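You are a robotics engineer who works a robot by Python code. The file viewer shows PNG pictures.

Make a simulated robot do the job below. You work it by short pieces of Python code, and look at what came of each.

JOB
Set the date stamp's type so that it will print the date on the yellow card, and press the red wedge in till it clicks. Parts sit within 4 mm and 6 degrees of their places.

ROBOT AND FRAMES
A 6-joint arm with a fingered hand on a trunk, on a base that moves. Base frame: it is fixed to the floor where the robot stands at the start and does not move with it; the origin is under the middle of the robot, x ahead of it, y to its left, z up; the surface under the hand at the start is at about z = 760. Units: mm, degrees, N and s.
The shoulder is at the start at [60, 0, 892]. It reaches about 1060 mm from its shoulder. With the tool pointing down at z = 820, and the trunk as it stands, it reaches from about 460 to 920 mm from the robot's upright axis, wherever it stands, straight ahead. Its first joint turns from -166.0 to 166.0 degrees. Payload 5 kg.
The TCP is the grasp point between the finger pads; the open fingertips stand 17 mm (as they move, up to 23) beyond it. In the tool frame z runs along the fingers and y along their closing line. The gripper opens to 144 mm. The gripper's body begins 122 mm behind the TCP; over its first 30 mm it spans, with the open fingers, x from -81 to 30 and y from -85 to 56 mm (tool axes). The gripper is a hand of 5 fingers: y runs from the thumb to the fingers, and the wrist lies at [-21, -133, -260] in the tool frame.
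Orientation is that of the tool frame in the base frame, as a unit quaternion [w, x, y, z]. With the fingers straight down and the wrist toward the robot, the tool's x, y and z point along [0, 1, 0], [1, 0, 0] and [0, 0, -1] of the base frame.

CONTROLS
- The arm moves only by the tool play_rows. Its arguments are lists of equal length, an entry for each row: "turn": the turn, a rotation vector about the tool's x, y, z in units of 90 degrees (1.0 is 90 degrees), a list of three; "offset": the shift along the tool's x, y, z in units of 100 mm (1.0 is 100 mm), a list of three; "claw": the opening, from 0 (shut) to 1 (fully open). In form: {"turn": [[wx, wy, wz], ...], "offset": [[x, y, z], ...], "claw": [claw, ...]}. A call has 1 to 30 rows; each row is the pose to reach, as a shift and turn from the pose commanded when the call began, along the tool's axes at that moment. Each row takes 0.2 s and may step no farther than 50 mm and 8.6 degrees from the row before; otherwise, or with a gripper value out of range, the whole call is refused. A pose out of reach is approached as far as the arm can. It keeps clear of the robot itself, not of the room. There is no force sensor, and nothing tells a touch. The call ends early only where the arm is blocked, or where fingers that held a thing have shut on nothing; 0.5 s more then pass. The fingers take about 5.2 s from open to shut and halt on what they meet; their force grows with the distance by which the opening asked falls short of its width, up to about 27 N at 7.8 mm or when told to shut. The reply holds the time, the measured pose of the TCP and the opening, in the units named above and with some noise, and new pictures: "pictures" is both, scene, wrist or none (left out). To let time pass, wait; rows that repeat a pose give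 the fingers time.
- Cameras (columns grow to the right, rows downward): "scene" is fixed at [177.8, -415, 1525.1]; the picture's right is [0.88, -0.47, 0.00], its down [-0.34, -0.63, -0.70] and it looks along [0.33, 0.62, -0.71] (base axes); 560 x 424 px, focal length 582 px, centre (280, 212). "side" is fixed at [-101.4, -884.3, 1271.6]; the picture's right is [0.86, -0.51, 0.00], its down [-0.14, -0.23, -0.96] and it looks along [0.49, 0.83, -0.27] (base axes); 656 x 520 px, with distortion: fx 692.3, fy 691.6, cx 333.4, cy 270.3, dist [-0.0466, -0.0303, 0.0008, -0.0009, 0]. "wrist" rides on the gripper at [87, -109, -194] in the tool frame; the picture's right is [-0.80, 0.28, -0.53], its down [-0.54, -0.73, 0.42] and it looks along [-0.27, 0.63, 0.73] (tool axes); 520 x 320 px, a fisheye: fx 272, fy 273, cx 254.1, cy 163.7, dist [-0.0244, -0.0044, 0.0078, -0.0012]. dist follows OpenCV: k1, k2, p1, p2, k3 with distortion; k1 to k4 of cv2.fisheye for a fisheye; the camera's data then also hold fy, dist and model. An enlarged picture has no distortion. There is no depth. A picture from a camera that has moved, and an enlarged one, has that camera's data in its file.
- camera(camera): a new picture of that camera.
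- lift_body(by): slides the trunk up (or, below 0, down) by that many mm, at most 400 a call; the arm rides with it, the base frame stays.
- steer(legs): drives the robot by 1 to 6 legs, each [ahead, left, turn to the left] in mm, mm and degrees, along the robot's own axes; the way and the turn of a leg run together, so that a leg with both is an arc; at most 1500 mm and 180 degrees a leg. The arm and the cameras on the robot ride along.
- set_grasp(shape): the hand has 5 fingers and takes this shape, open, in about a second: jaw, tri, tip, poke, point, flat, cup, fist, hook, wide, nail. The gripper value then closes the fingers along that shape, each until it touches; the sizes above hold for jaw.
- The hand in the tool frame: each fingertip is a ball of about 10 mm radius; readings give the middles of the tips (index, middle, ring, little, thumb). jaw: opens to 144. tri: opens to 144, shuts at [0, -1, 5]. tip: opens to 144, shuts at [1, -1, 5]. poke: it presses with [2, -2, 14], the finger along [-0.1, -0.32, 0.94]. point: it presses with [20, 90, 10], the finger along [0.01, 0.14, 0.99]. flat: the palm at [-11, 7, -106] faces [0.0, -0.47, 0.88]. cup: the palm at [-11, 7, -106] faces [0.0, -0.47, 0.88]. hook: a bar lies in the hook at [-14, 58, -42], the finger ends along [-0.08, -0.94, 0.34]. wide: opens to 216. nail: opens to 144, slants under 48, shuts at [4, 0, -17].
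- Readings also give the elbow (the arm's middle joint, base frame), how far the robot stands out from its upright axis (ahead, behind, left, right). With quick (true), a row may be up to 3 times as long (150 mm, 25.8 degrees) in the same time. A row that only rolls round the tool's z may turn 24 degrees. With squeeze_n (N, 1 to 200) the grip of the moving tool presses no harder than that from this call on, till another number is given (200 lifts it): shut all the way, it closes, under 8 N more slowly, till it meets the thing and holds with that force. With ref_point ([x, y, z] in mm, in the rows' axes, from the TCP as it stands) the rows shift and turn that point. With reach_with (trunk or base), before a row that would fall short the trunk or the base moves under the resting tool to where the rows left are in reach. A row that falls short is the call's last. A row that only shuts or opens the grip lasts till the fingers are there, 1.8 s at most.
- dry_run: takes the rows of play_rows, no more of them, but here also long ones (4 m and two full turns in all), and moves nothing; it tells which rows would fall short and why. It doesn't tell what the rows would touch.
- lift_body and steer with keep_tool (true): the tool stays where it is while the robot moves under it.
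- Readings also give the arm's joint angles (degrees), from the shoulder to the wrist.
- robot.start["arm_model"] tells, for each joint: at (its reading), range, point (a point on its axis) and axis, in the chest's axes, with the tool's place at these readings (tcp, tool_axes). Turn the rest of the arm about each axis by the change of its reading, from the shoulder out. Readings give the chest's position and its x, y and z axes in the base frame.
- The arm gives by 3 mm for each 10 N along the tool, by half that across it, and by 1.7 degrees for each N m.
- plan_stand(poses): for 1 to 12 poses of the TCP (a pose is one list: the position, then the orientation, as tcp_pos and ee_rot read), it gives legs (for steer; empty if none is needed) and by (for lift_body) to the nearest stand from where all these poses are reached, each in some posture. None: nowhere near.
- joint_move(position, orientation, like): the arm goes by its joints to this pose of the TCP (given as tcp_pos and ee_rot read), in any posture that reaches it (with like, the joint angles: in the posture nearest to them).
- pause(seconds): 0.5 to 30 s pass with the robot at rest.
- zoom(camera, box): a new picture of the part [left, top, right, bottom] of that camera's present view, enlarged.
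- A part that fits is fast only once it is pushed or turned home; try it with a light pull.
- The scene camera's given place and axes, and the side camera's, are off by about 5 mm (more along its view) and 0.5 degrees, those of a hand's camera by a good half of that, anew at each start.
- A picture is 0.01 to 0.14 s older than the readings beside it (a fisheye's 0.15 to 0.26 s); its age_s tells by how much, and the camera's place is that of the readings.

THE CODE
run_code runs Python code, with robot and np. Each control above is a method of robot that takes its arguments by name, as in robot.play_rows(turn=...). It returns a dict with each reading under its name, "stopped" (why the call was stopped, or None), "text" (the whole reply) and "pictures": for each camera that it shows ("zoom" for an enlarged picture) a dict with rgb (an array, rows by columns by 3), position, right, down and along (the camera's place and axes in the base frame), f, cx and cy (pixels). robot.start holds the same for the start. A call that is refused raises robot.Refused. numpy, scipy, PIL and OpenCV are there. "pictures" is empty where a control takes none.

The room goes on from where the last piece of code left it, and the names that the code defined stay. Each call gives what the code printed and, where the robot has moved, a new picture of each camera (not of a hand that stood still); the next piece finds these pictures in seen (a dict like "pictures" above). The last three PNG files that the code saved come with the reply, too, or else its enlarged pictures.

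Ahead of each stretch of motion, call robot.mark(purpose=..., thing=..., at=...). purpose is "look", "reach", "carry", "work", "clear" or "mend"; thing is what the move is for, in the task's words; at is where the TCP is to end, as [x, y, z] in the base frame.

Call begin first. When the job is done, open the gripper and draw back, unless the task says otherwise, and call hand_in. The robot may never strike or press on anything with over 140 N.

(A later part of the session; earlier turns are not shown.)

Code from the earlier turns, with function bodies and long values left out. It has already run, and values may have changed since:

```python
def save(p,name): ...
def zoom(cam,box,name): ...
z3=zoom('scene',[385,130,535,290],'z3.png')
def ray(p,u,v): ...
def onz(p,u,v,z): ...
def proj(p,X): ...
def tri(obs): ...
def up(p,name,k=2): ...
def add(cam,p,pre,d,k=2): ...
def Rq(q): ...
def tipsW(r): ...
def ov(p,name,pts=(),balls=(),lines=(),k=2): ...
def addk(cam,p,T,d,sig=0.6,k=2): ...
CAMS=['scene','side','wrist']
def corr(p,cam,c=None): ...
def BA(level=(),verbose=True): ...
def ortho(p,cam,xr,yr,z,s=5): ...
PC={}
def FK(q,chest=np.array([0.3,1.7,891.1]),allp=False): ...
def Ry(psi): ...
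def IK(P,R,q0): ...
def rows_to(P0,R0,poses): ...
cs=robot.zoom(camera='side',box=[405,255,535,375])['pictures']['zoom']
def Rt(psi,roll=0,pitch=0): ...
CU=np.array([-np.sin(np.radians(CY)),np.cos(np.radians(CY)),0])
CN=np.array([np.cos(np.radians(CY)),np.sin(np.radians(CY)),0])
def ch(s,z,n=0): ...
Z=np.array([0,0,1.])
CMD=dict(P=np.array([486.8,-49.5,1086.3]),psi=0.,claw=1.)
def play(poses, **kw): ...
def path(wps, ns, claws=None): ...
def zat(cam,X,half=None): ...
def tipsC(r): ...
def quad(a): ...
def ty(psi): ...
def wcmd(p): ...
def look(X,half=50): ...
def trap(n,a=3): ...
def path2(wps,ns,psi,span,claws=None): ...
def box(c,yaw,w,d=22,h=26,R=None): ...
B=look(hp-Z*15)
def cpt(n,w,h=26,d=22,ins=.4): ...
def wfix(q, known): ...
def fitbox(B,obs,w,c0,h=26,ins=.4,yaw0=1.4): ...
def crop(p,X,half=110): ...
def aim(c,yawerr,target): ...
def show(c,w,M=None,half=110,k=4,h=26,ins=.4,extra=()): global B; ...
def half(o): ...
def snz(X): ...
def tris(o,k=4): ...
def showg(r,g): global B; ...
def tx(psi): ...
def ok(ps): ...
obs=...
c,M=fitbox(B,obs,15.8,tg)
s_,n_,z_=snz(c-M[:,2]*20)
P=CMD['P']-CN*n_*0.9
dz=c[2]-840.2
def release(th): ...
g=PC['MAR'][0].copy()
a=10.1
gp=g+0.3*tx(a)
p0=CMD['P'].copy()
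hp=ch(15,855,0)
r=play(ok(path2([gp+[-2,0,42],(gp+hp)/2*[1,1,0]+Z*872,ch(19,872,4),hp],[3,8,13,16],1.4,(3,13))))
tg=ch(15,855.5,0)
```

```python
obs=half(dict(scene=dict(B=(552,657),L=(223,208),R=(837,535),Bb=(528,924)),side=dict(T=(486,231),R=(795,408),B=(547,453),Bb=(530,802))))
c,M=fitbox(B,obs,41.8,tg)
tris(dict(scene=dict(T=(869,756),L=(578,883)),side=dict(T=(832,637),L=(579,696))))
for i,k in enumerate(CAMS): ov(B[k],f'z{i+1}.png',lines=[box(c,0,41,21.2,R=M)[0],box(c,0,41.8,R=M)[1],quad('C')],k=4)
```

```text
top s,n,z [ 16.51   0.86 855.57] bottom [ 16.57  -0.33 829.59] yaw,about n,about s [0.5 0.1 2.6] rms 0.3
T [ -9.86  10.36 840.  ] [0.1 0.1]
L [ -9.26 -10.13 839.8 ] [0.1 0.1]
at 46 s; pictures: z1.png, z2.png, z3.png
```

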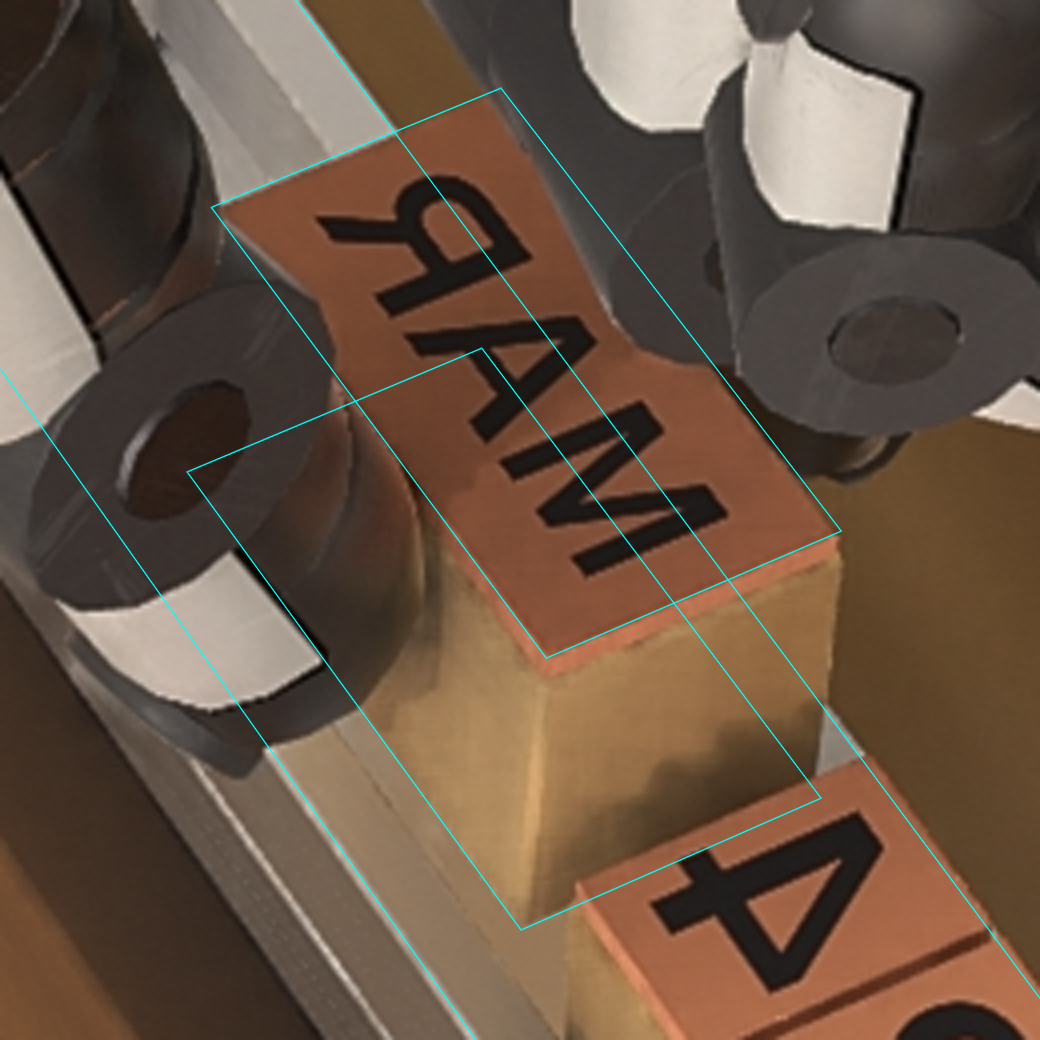

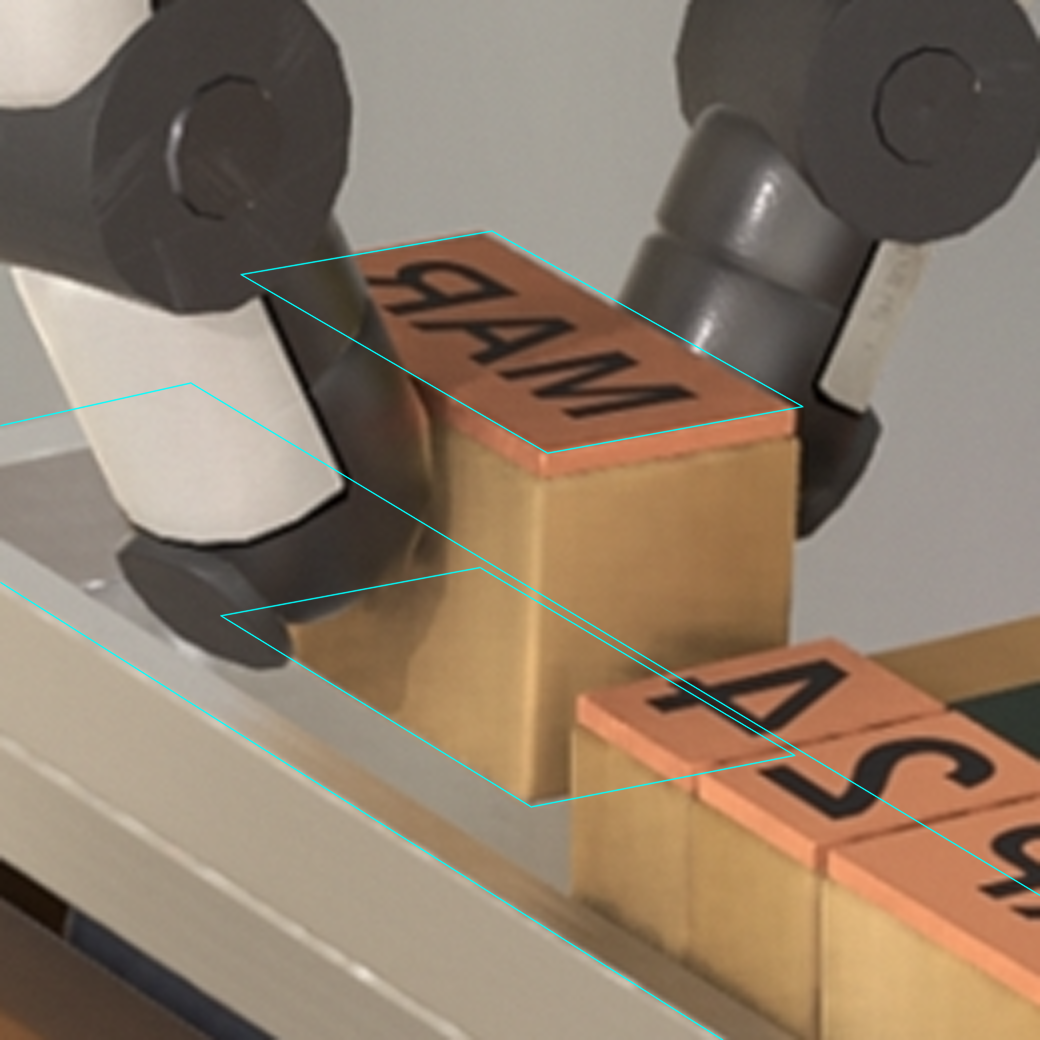

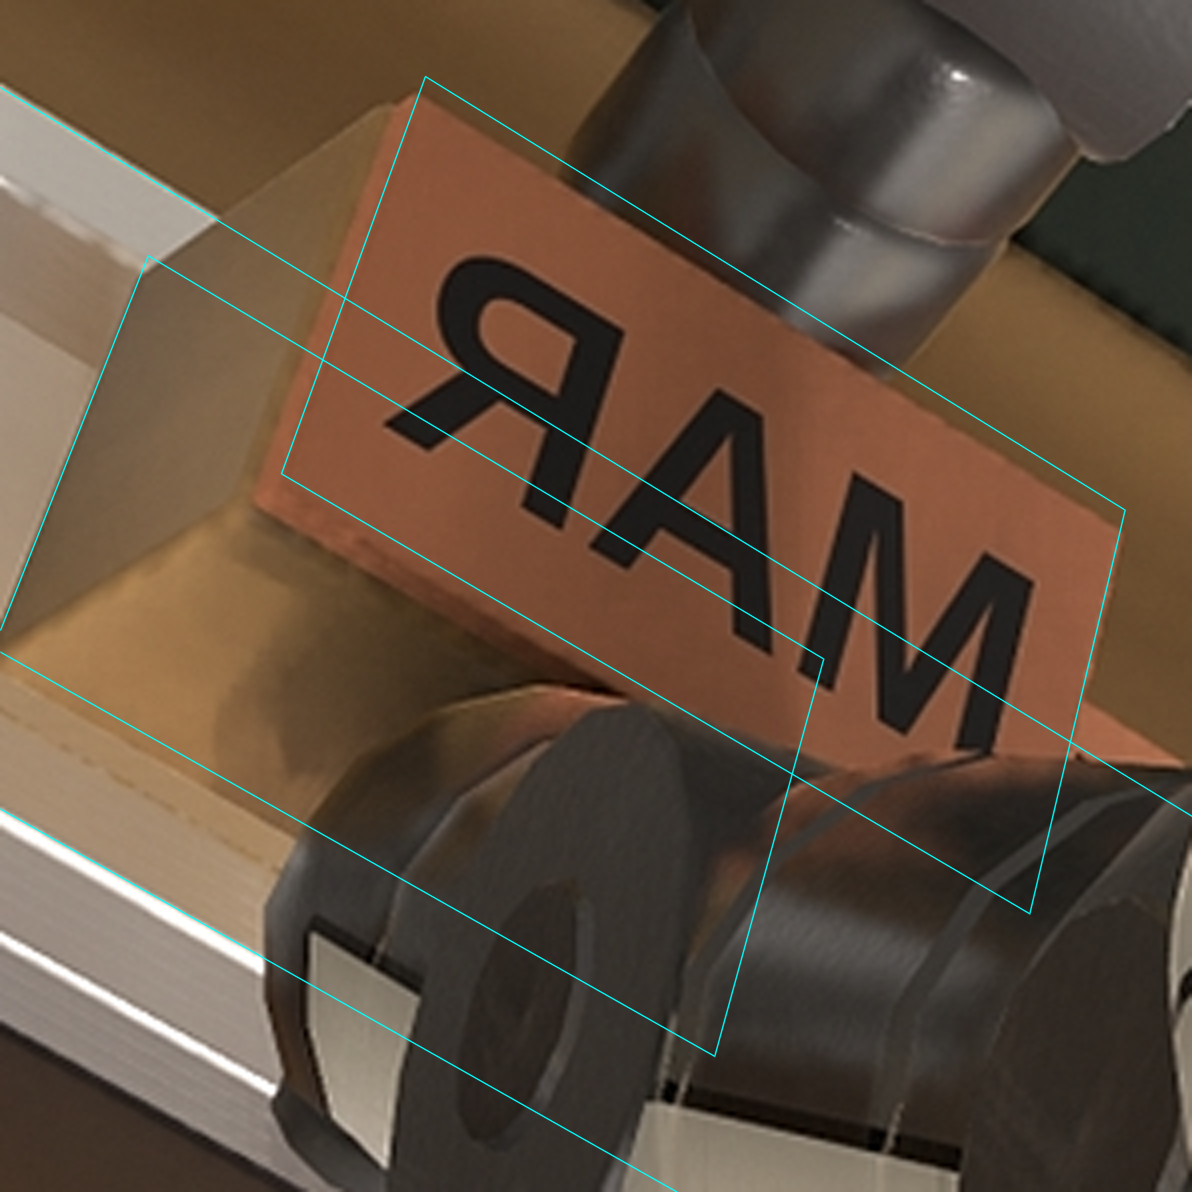

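```python
P=CMD['P']+CU*(13.2-16.55)+CN*0.2-Z*3.2
r=play(path2([P],[2],CMD['psi']-0.4,(0,2)))
tg=ch(13.2,852.4,1.0);show(tg,41.8,M=M,half=130)
```

```text
t 46.9 stopped None cmd [448.7  54.5 851.8] 1.0 err [ 0.5 -0.1  1. ] [-0.08  0.08  0.13] w 16.5 tips [1.2, 17.9, 5.9] [0.5, -20.5, 3.6] q [-5.7, -20.4, 0.0, 133.4, -14.5, 34.9, -0.5]
at 47 s; pictures: scene, wrist, side, z1.png, z2.png, z3.png
```

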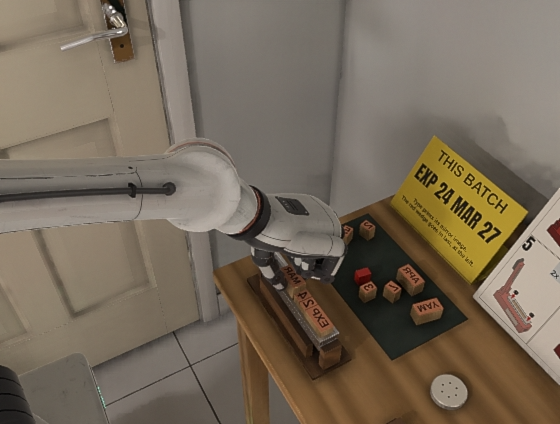

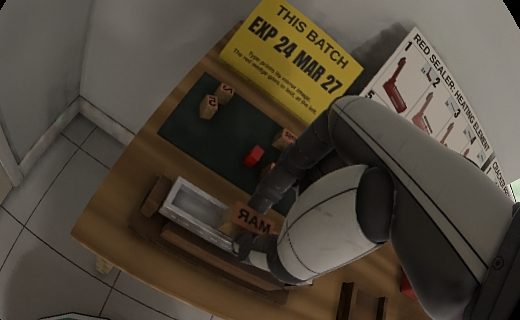

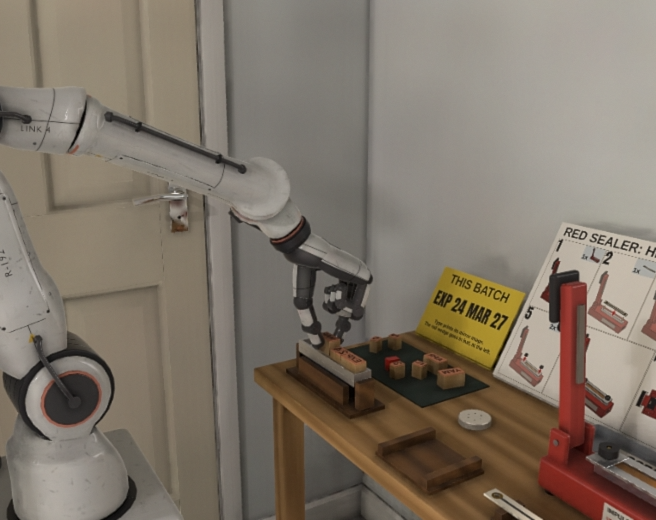

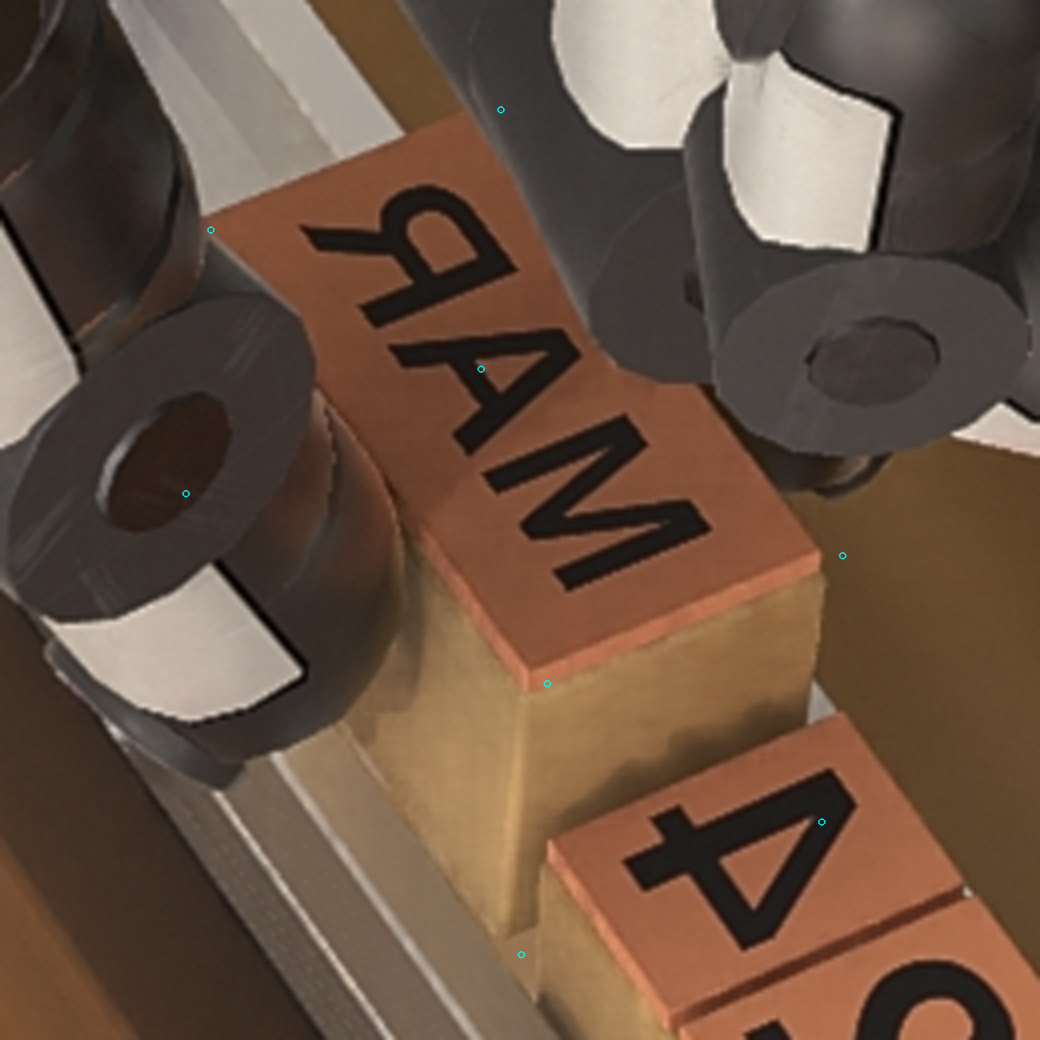

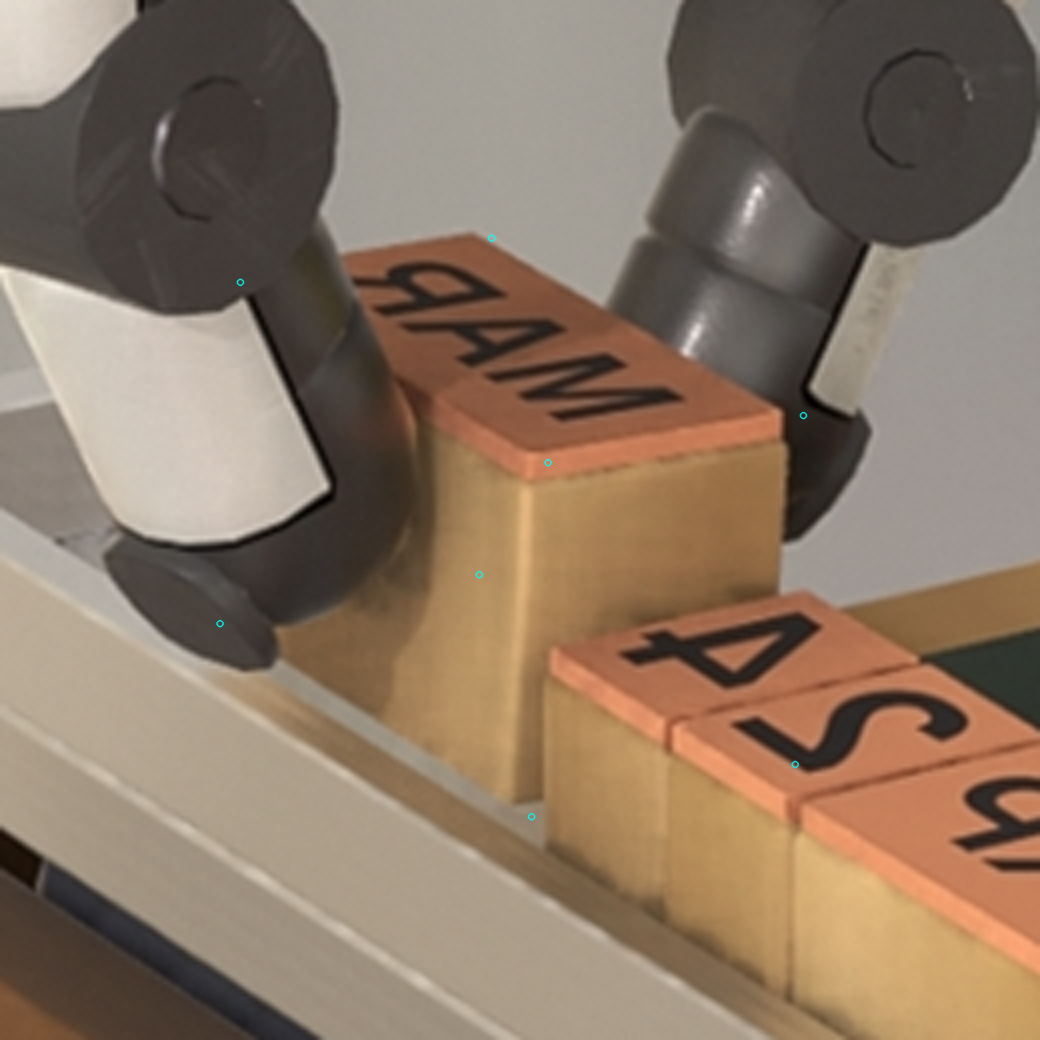

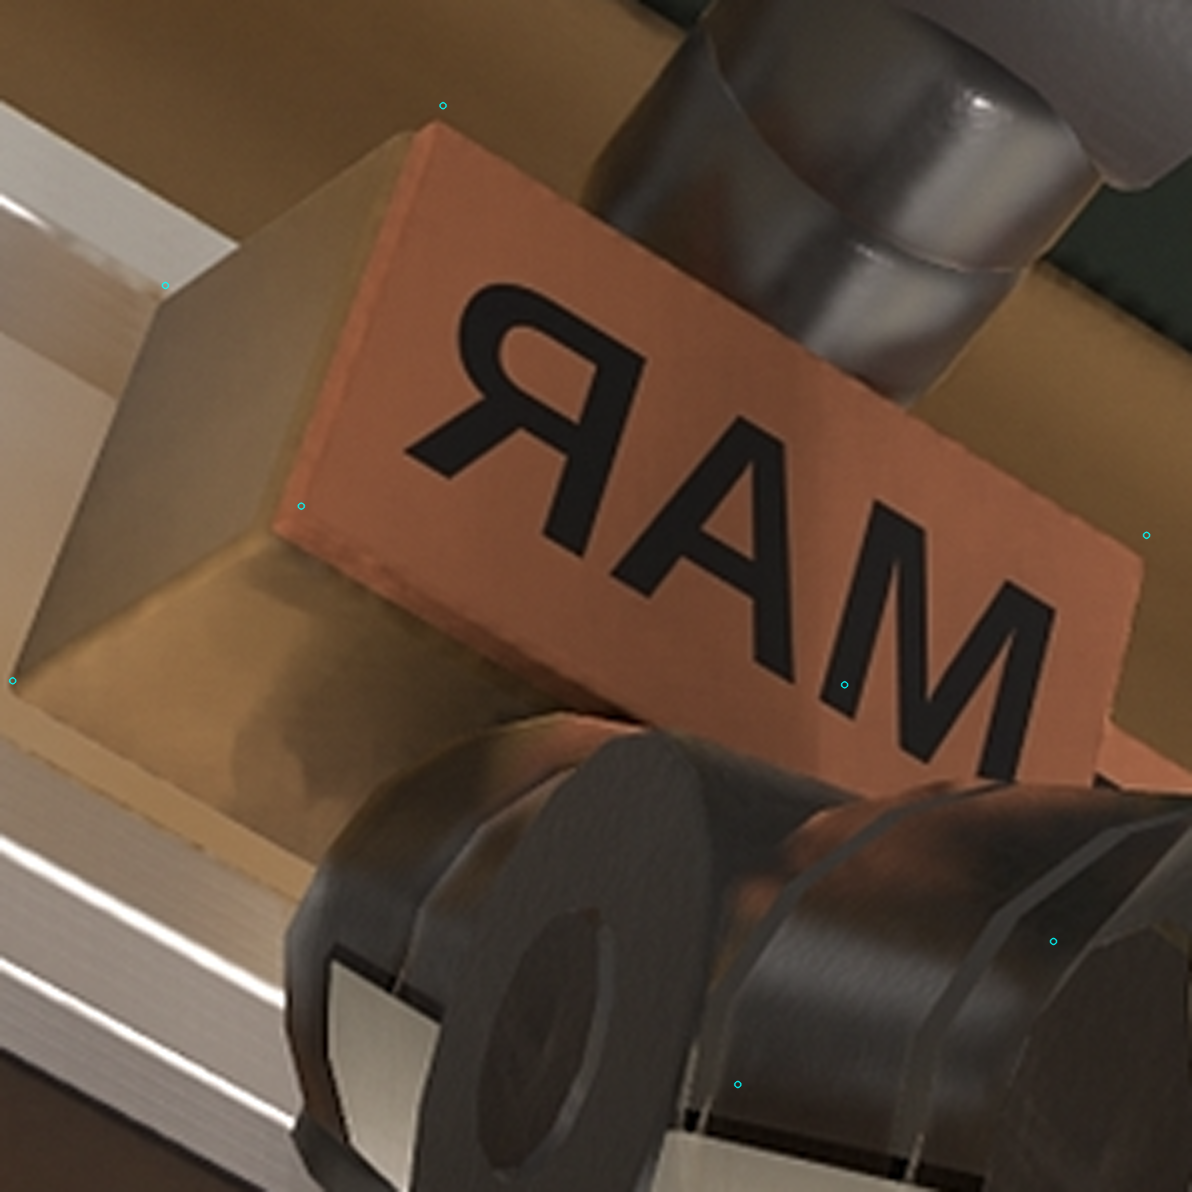

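```python
obs=half(dict(scene=dict(B=(531,671),L=(203,220),R=(820,551),Bb=(506,937)),side=dict(T=(474,232),R=(781,411),B=(532,455),Bb=(514,805))))
c,M=fitbox(B,obs,41.8,tg)
```

```text
top s,n,z [ 14.24   0.36 852.69] bottom [ 14.29  -0.9  826.72] yaw,about n,about s [0.2 0.1 2.8] rms 0.23
at 47 s; pictures: none, as the robot has not moved
```

```python
P=CMD['P']+CN*0.75-CU*1.2
r=play(path2([P-Z*0.4,P-Z*4.5],[1,3],CMD['psi']-0.1,(0,1)))
tg=ch(13.0,848.2,1.0);show(tg,41.8,M=M,half=130)
```

```text
t 47.8 stopped None cmd [449.5  53.3 847.3] 0.9 err [ 1.1 -0.6  1.5] [-0.08  0.08  0.23] w 16.5 tips [1.2, 17.9, 5.9] [0.5, -20.5, 3.6] q [-5.3, -20.0, 0.0, 133.6, -14.0, 34.2, -0.9]
at 48 s; pictures: scene, wrist, side, z1.png, z2.png, z3.png
```

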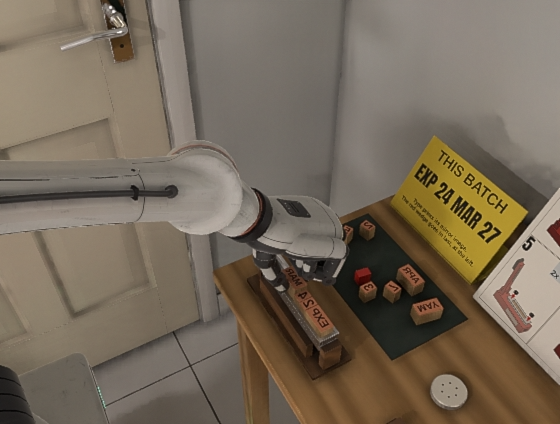

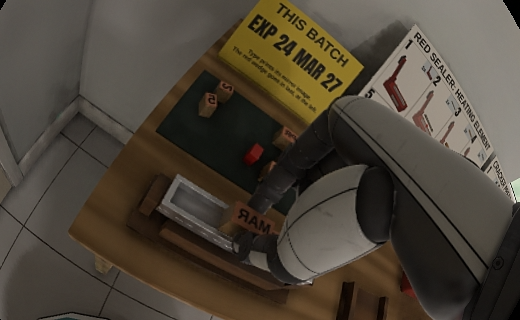

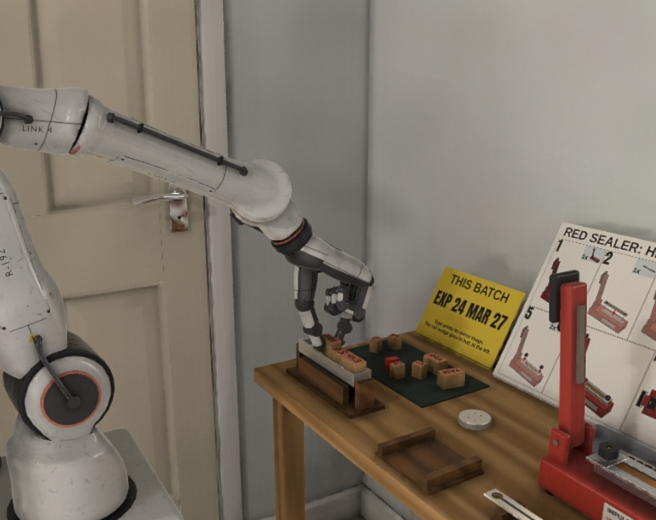

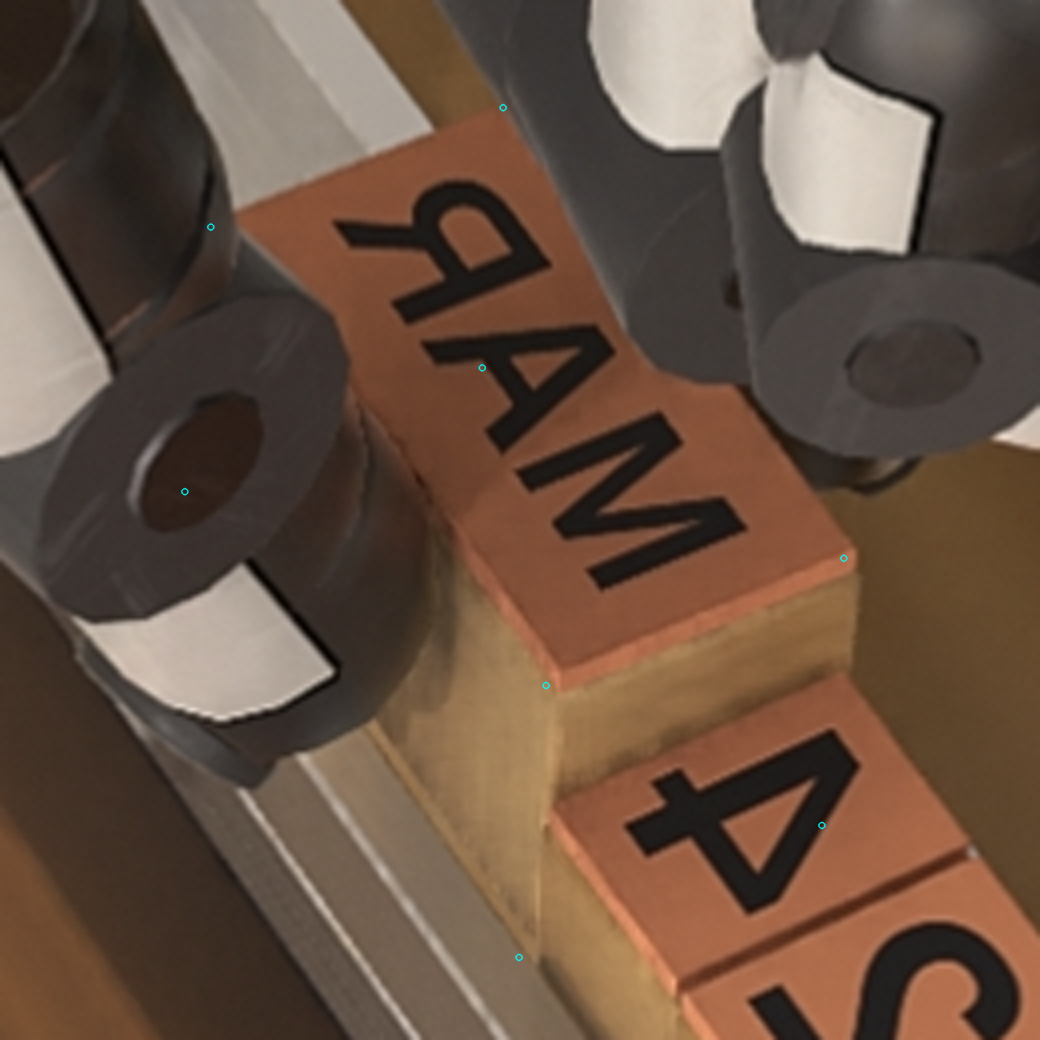

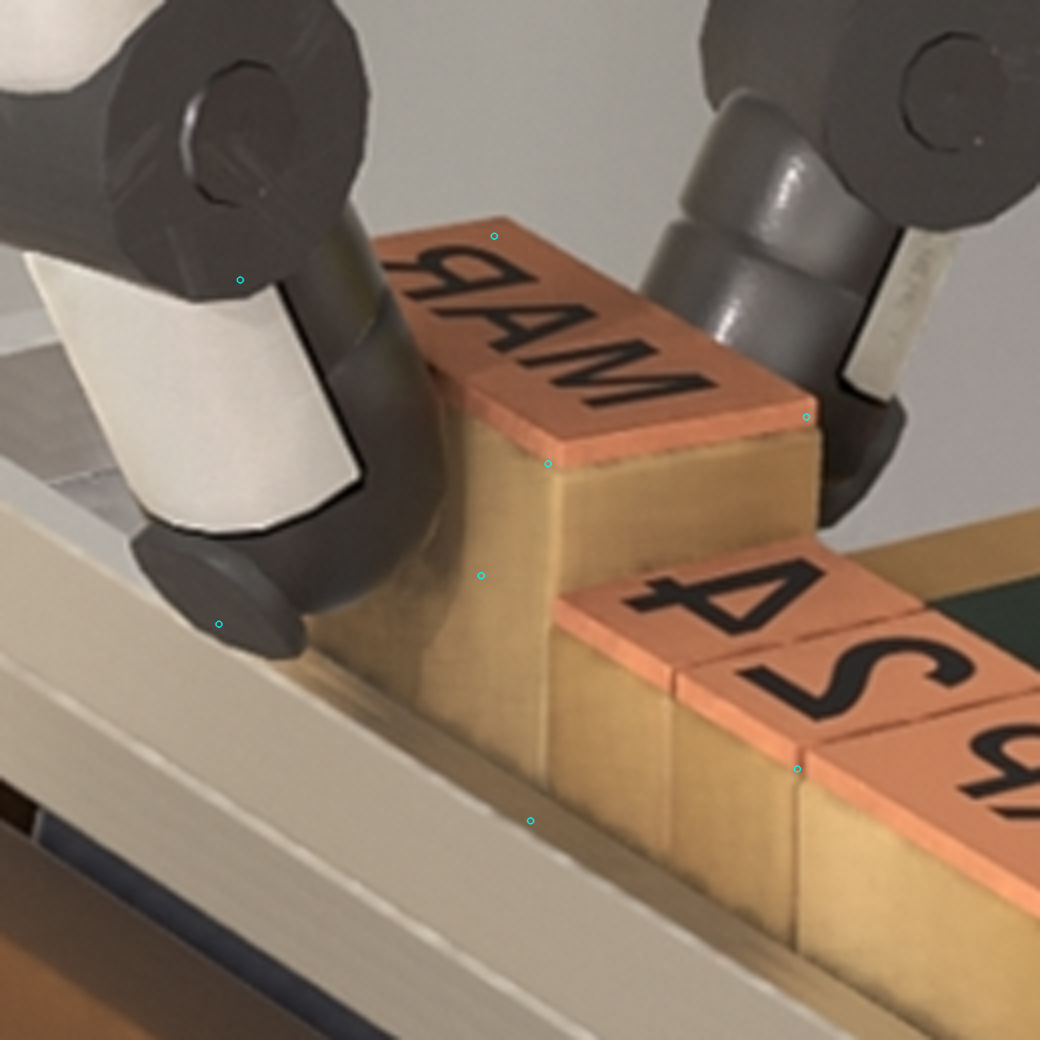

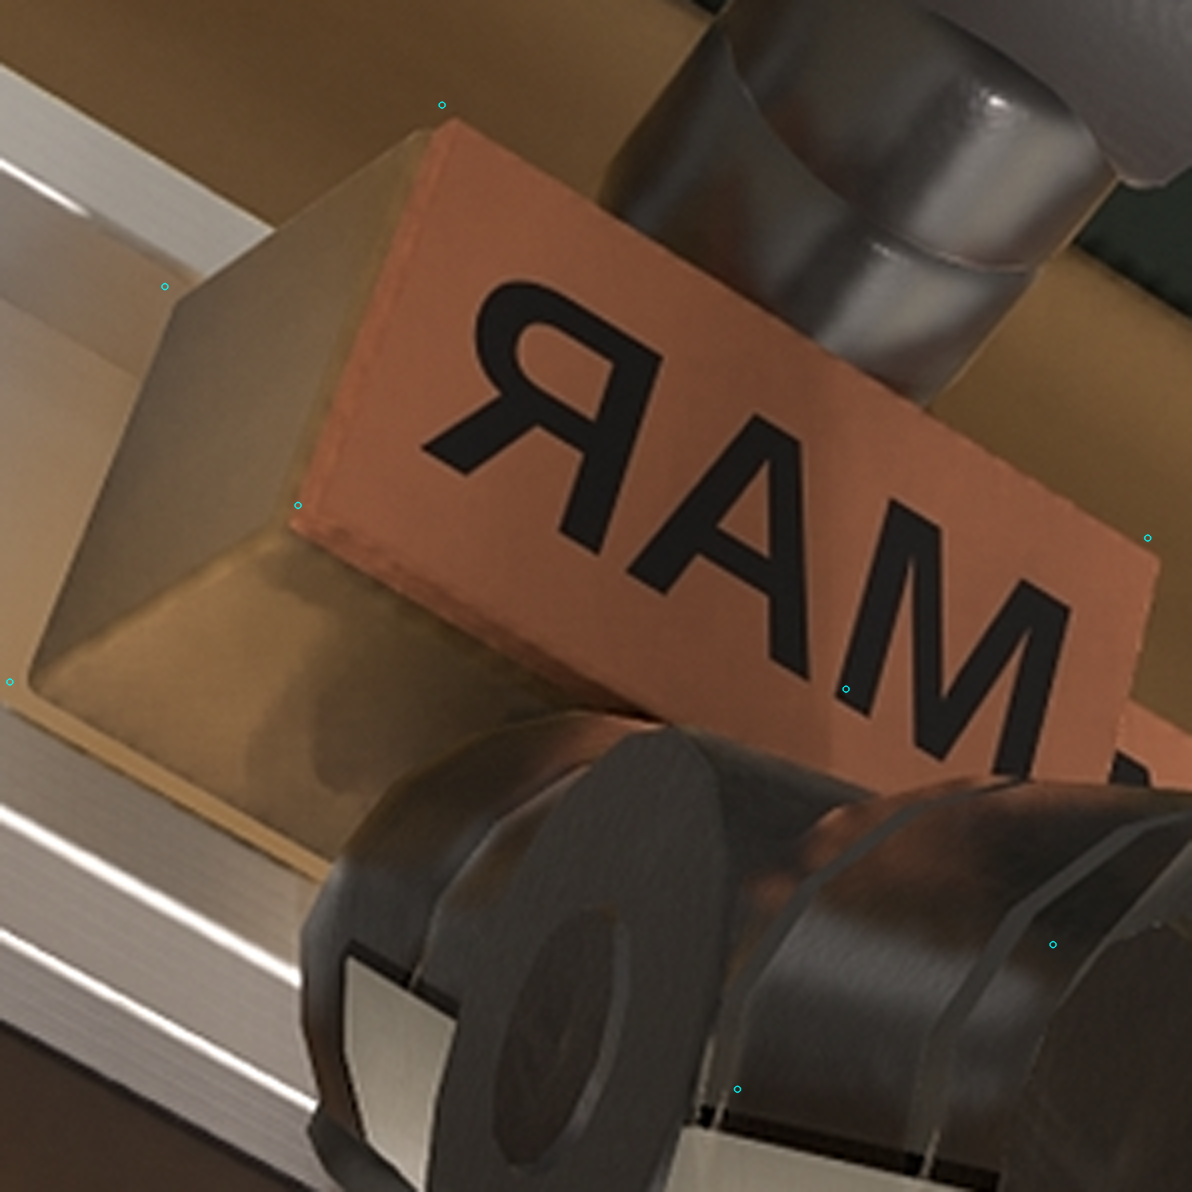

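```python
obs=half(dict(scene=dict(B=(564,669),L=(236,214),R=(857,549)),side=dict(T=(503,216),R=(816,398),B=(563,442))))
c,M=fitbox(B,obs,41.8,tg)
s_,n_,z_=snz(c)
assert z_<850.8
P=CMD['P']+CN*(0.5-n_);dz=z_-840.2
r=play(path2([P-Z*(dz-2)+CN*0.2,P-Z*dz+CU*(11.6-s_)],[3,5],CMD['psi'],(0,1)))
tg=ch(11.9,840,0);show(tg,41.8,half=130)
```

```text
top s,n,z [ 12.25   1.66 849.88] bottom [ 12.35   0.03 823.93] yaw,about n,about s [0.2 0.2 3.6] rms 0.24
t 49.1 stopped None cmd [448.4  52.6 837.6] 0.9 err [1.8 0.4 2.4] [ 0.08 -0.08  0.23] w 16.5 tips [1.2, 17.9, 5.9] [0.5, -20.5, 3.6] q [-5.2, -19.6, 0.0, 134.7, -13.6, 32.4, -0.3]
at 49 s; pictures: scene, wrist, side, z1.png, z2.png, z3.png
```

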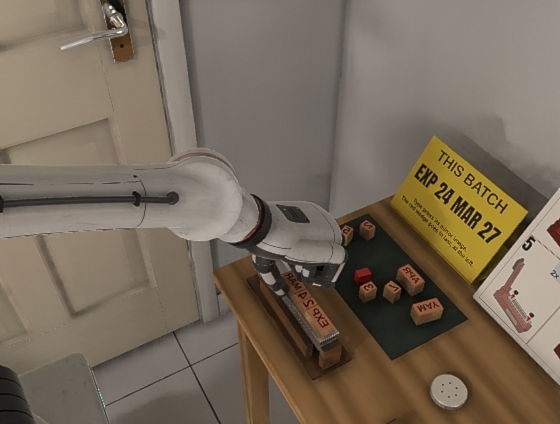

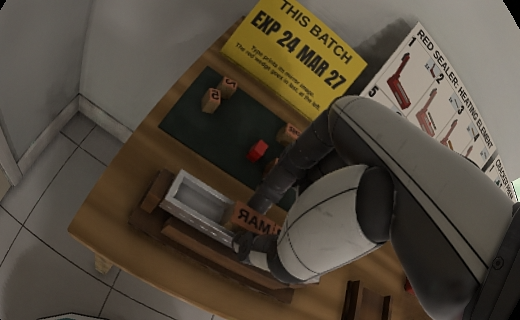

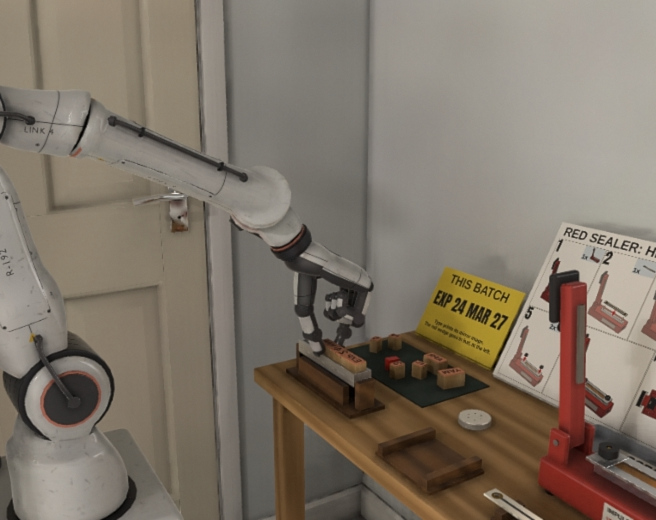

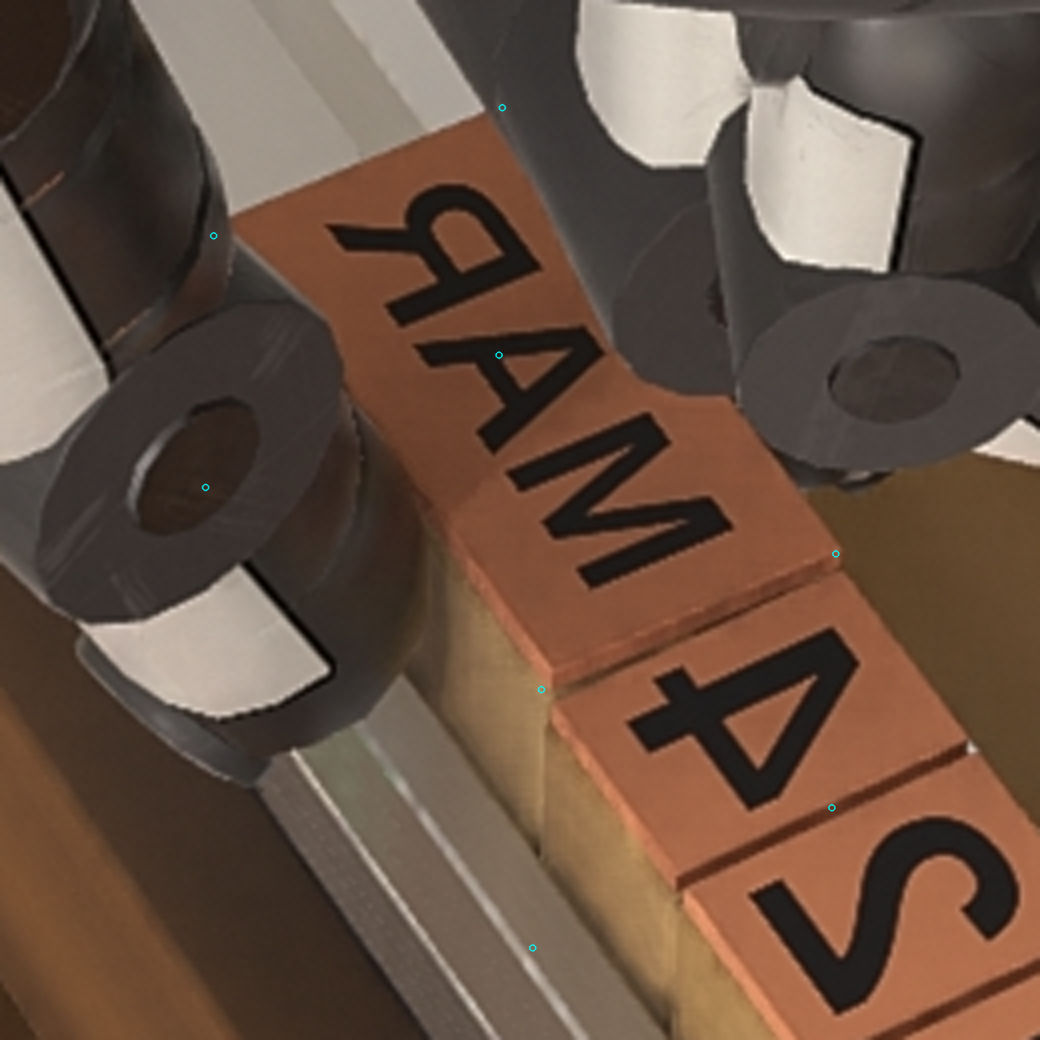

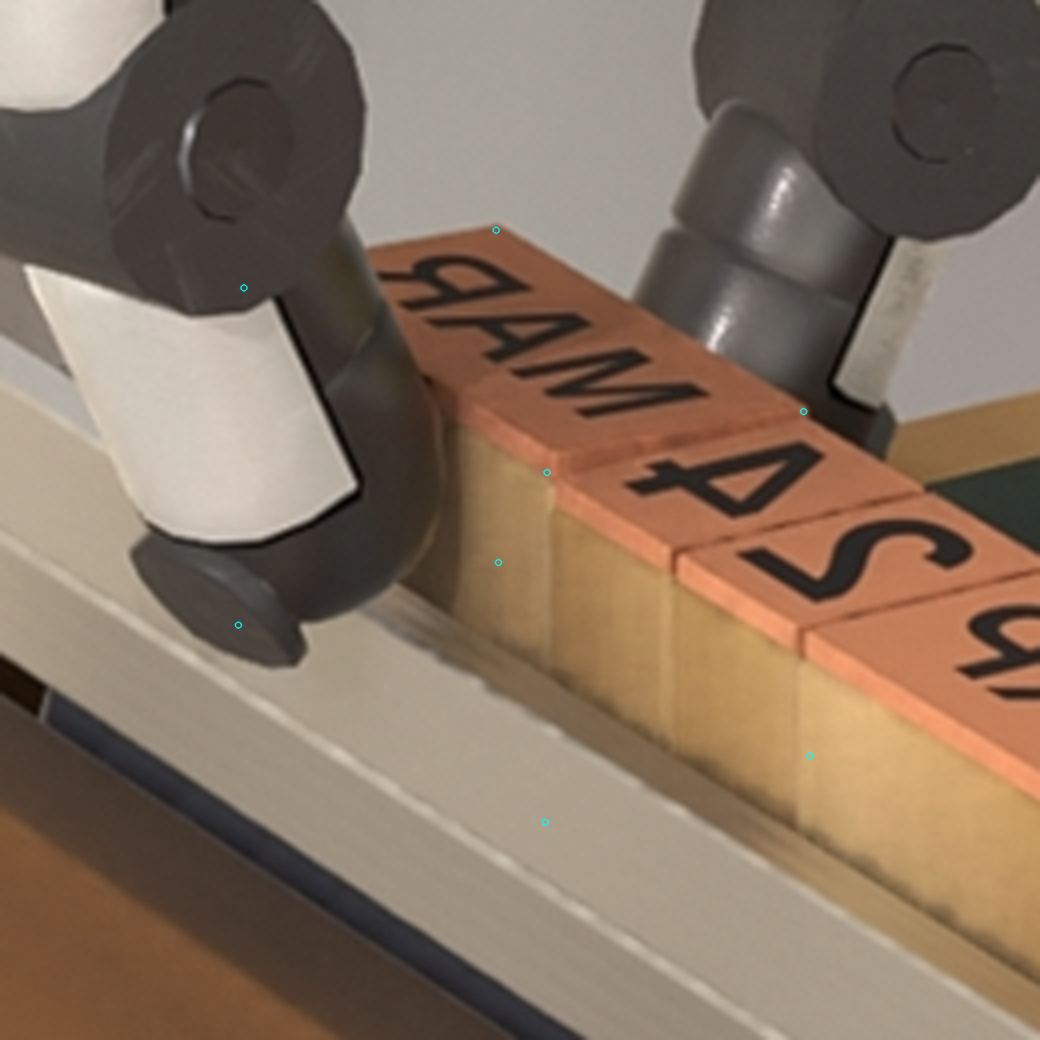

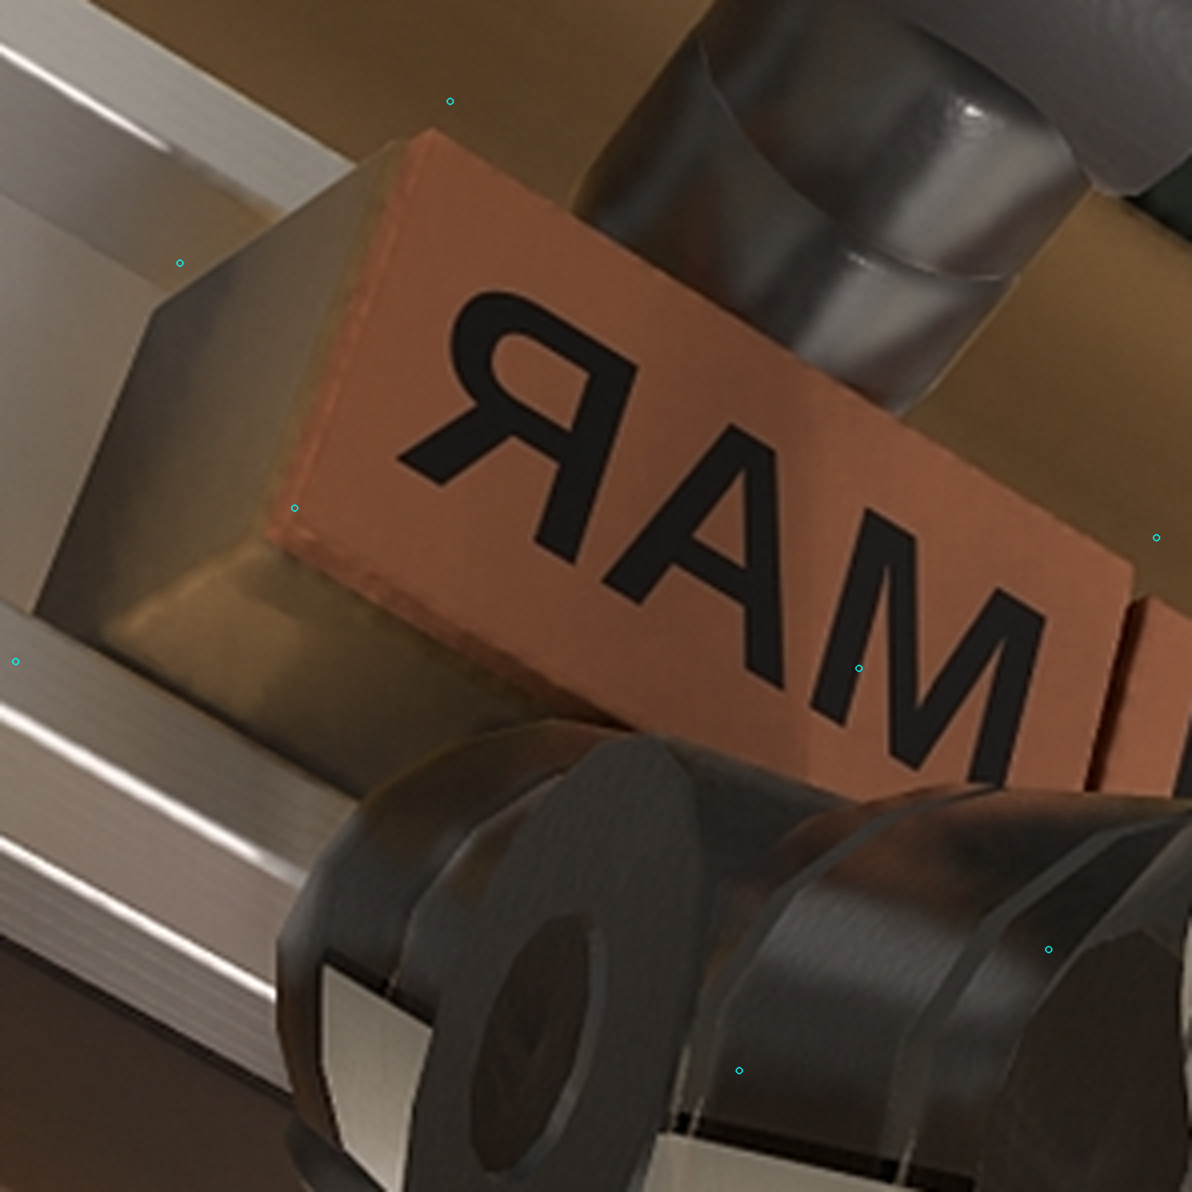

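```python
print([tri([(corr(cs,'side'),*u),(corr(z3,'scene'),*v)]) for u,v in [((221,48),(224,15)),((568,166),(476,218))]])
release('type MAR')
g=PC['2a'][0].copy();g[2]=788.5;a=104.7;gp=g.copy()
robot.mark(purpose='reach',thing='second type 2',at=list(gp))
p0=CMD['P'].copy()
r=play(ok(path2([p0+Z*29,p0*[.55,.55,0]+gp*[.45,.45,0]+Z*872,gp+[-5,-2,42],gp+Z*22],[3,8,15,18],a,(3,18))))
showg(r,g)
```

```text
[(array([806.1, 186.4, 894.7]), array([1., 1.])), (array([811.6, -35.1, 895. ]), array([0.2, 0.2]))]
t 50.6 stopped None cmd [448.4  52.6 837.6] 0.9 err [ 0.6 -0.8  1.7] [-0.08  0.08  0.23] w 31.8 tips [0.1, 27.2, 5.0] [-0.2, -28.7, 4.3] q [-5.2, -19.5, 0.0, 134.8, -13.6, 32.4, -0.3]
t 55.1 stopped None cmd [645.7 137.3 810.5] 104.7 err [-0.6  0.6 -0.5] [-0.23 -0.03 -0.11] w 35.0 tips [9.4, 26.2, 5.0] [0.1, -27.1, 4.4] q [-1.2, 45.1, 0.0, 56.1, 1.2, 107.9, -141.9]
at 55 s; pictures: scene, wrist, side, z1.png, z2.png, z3.png
```

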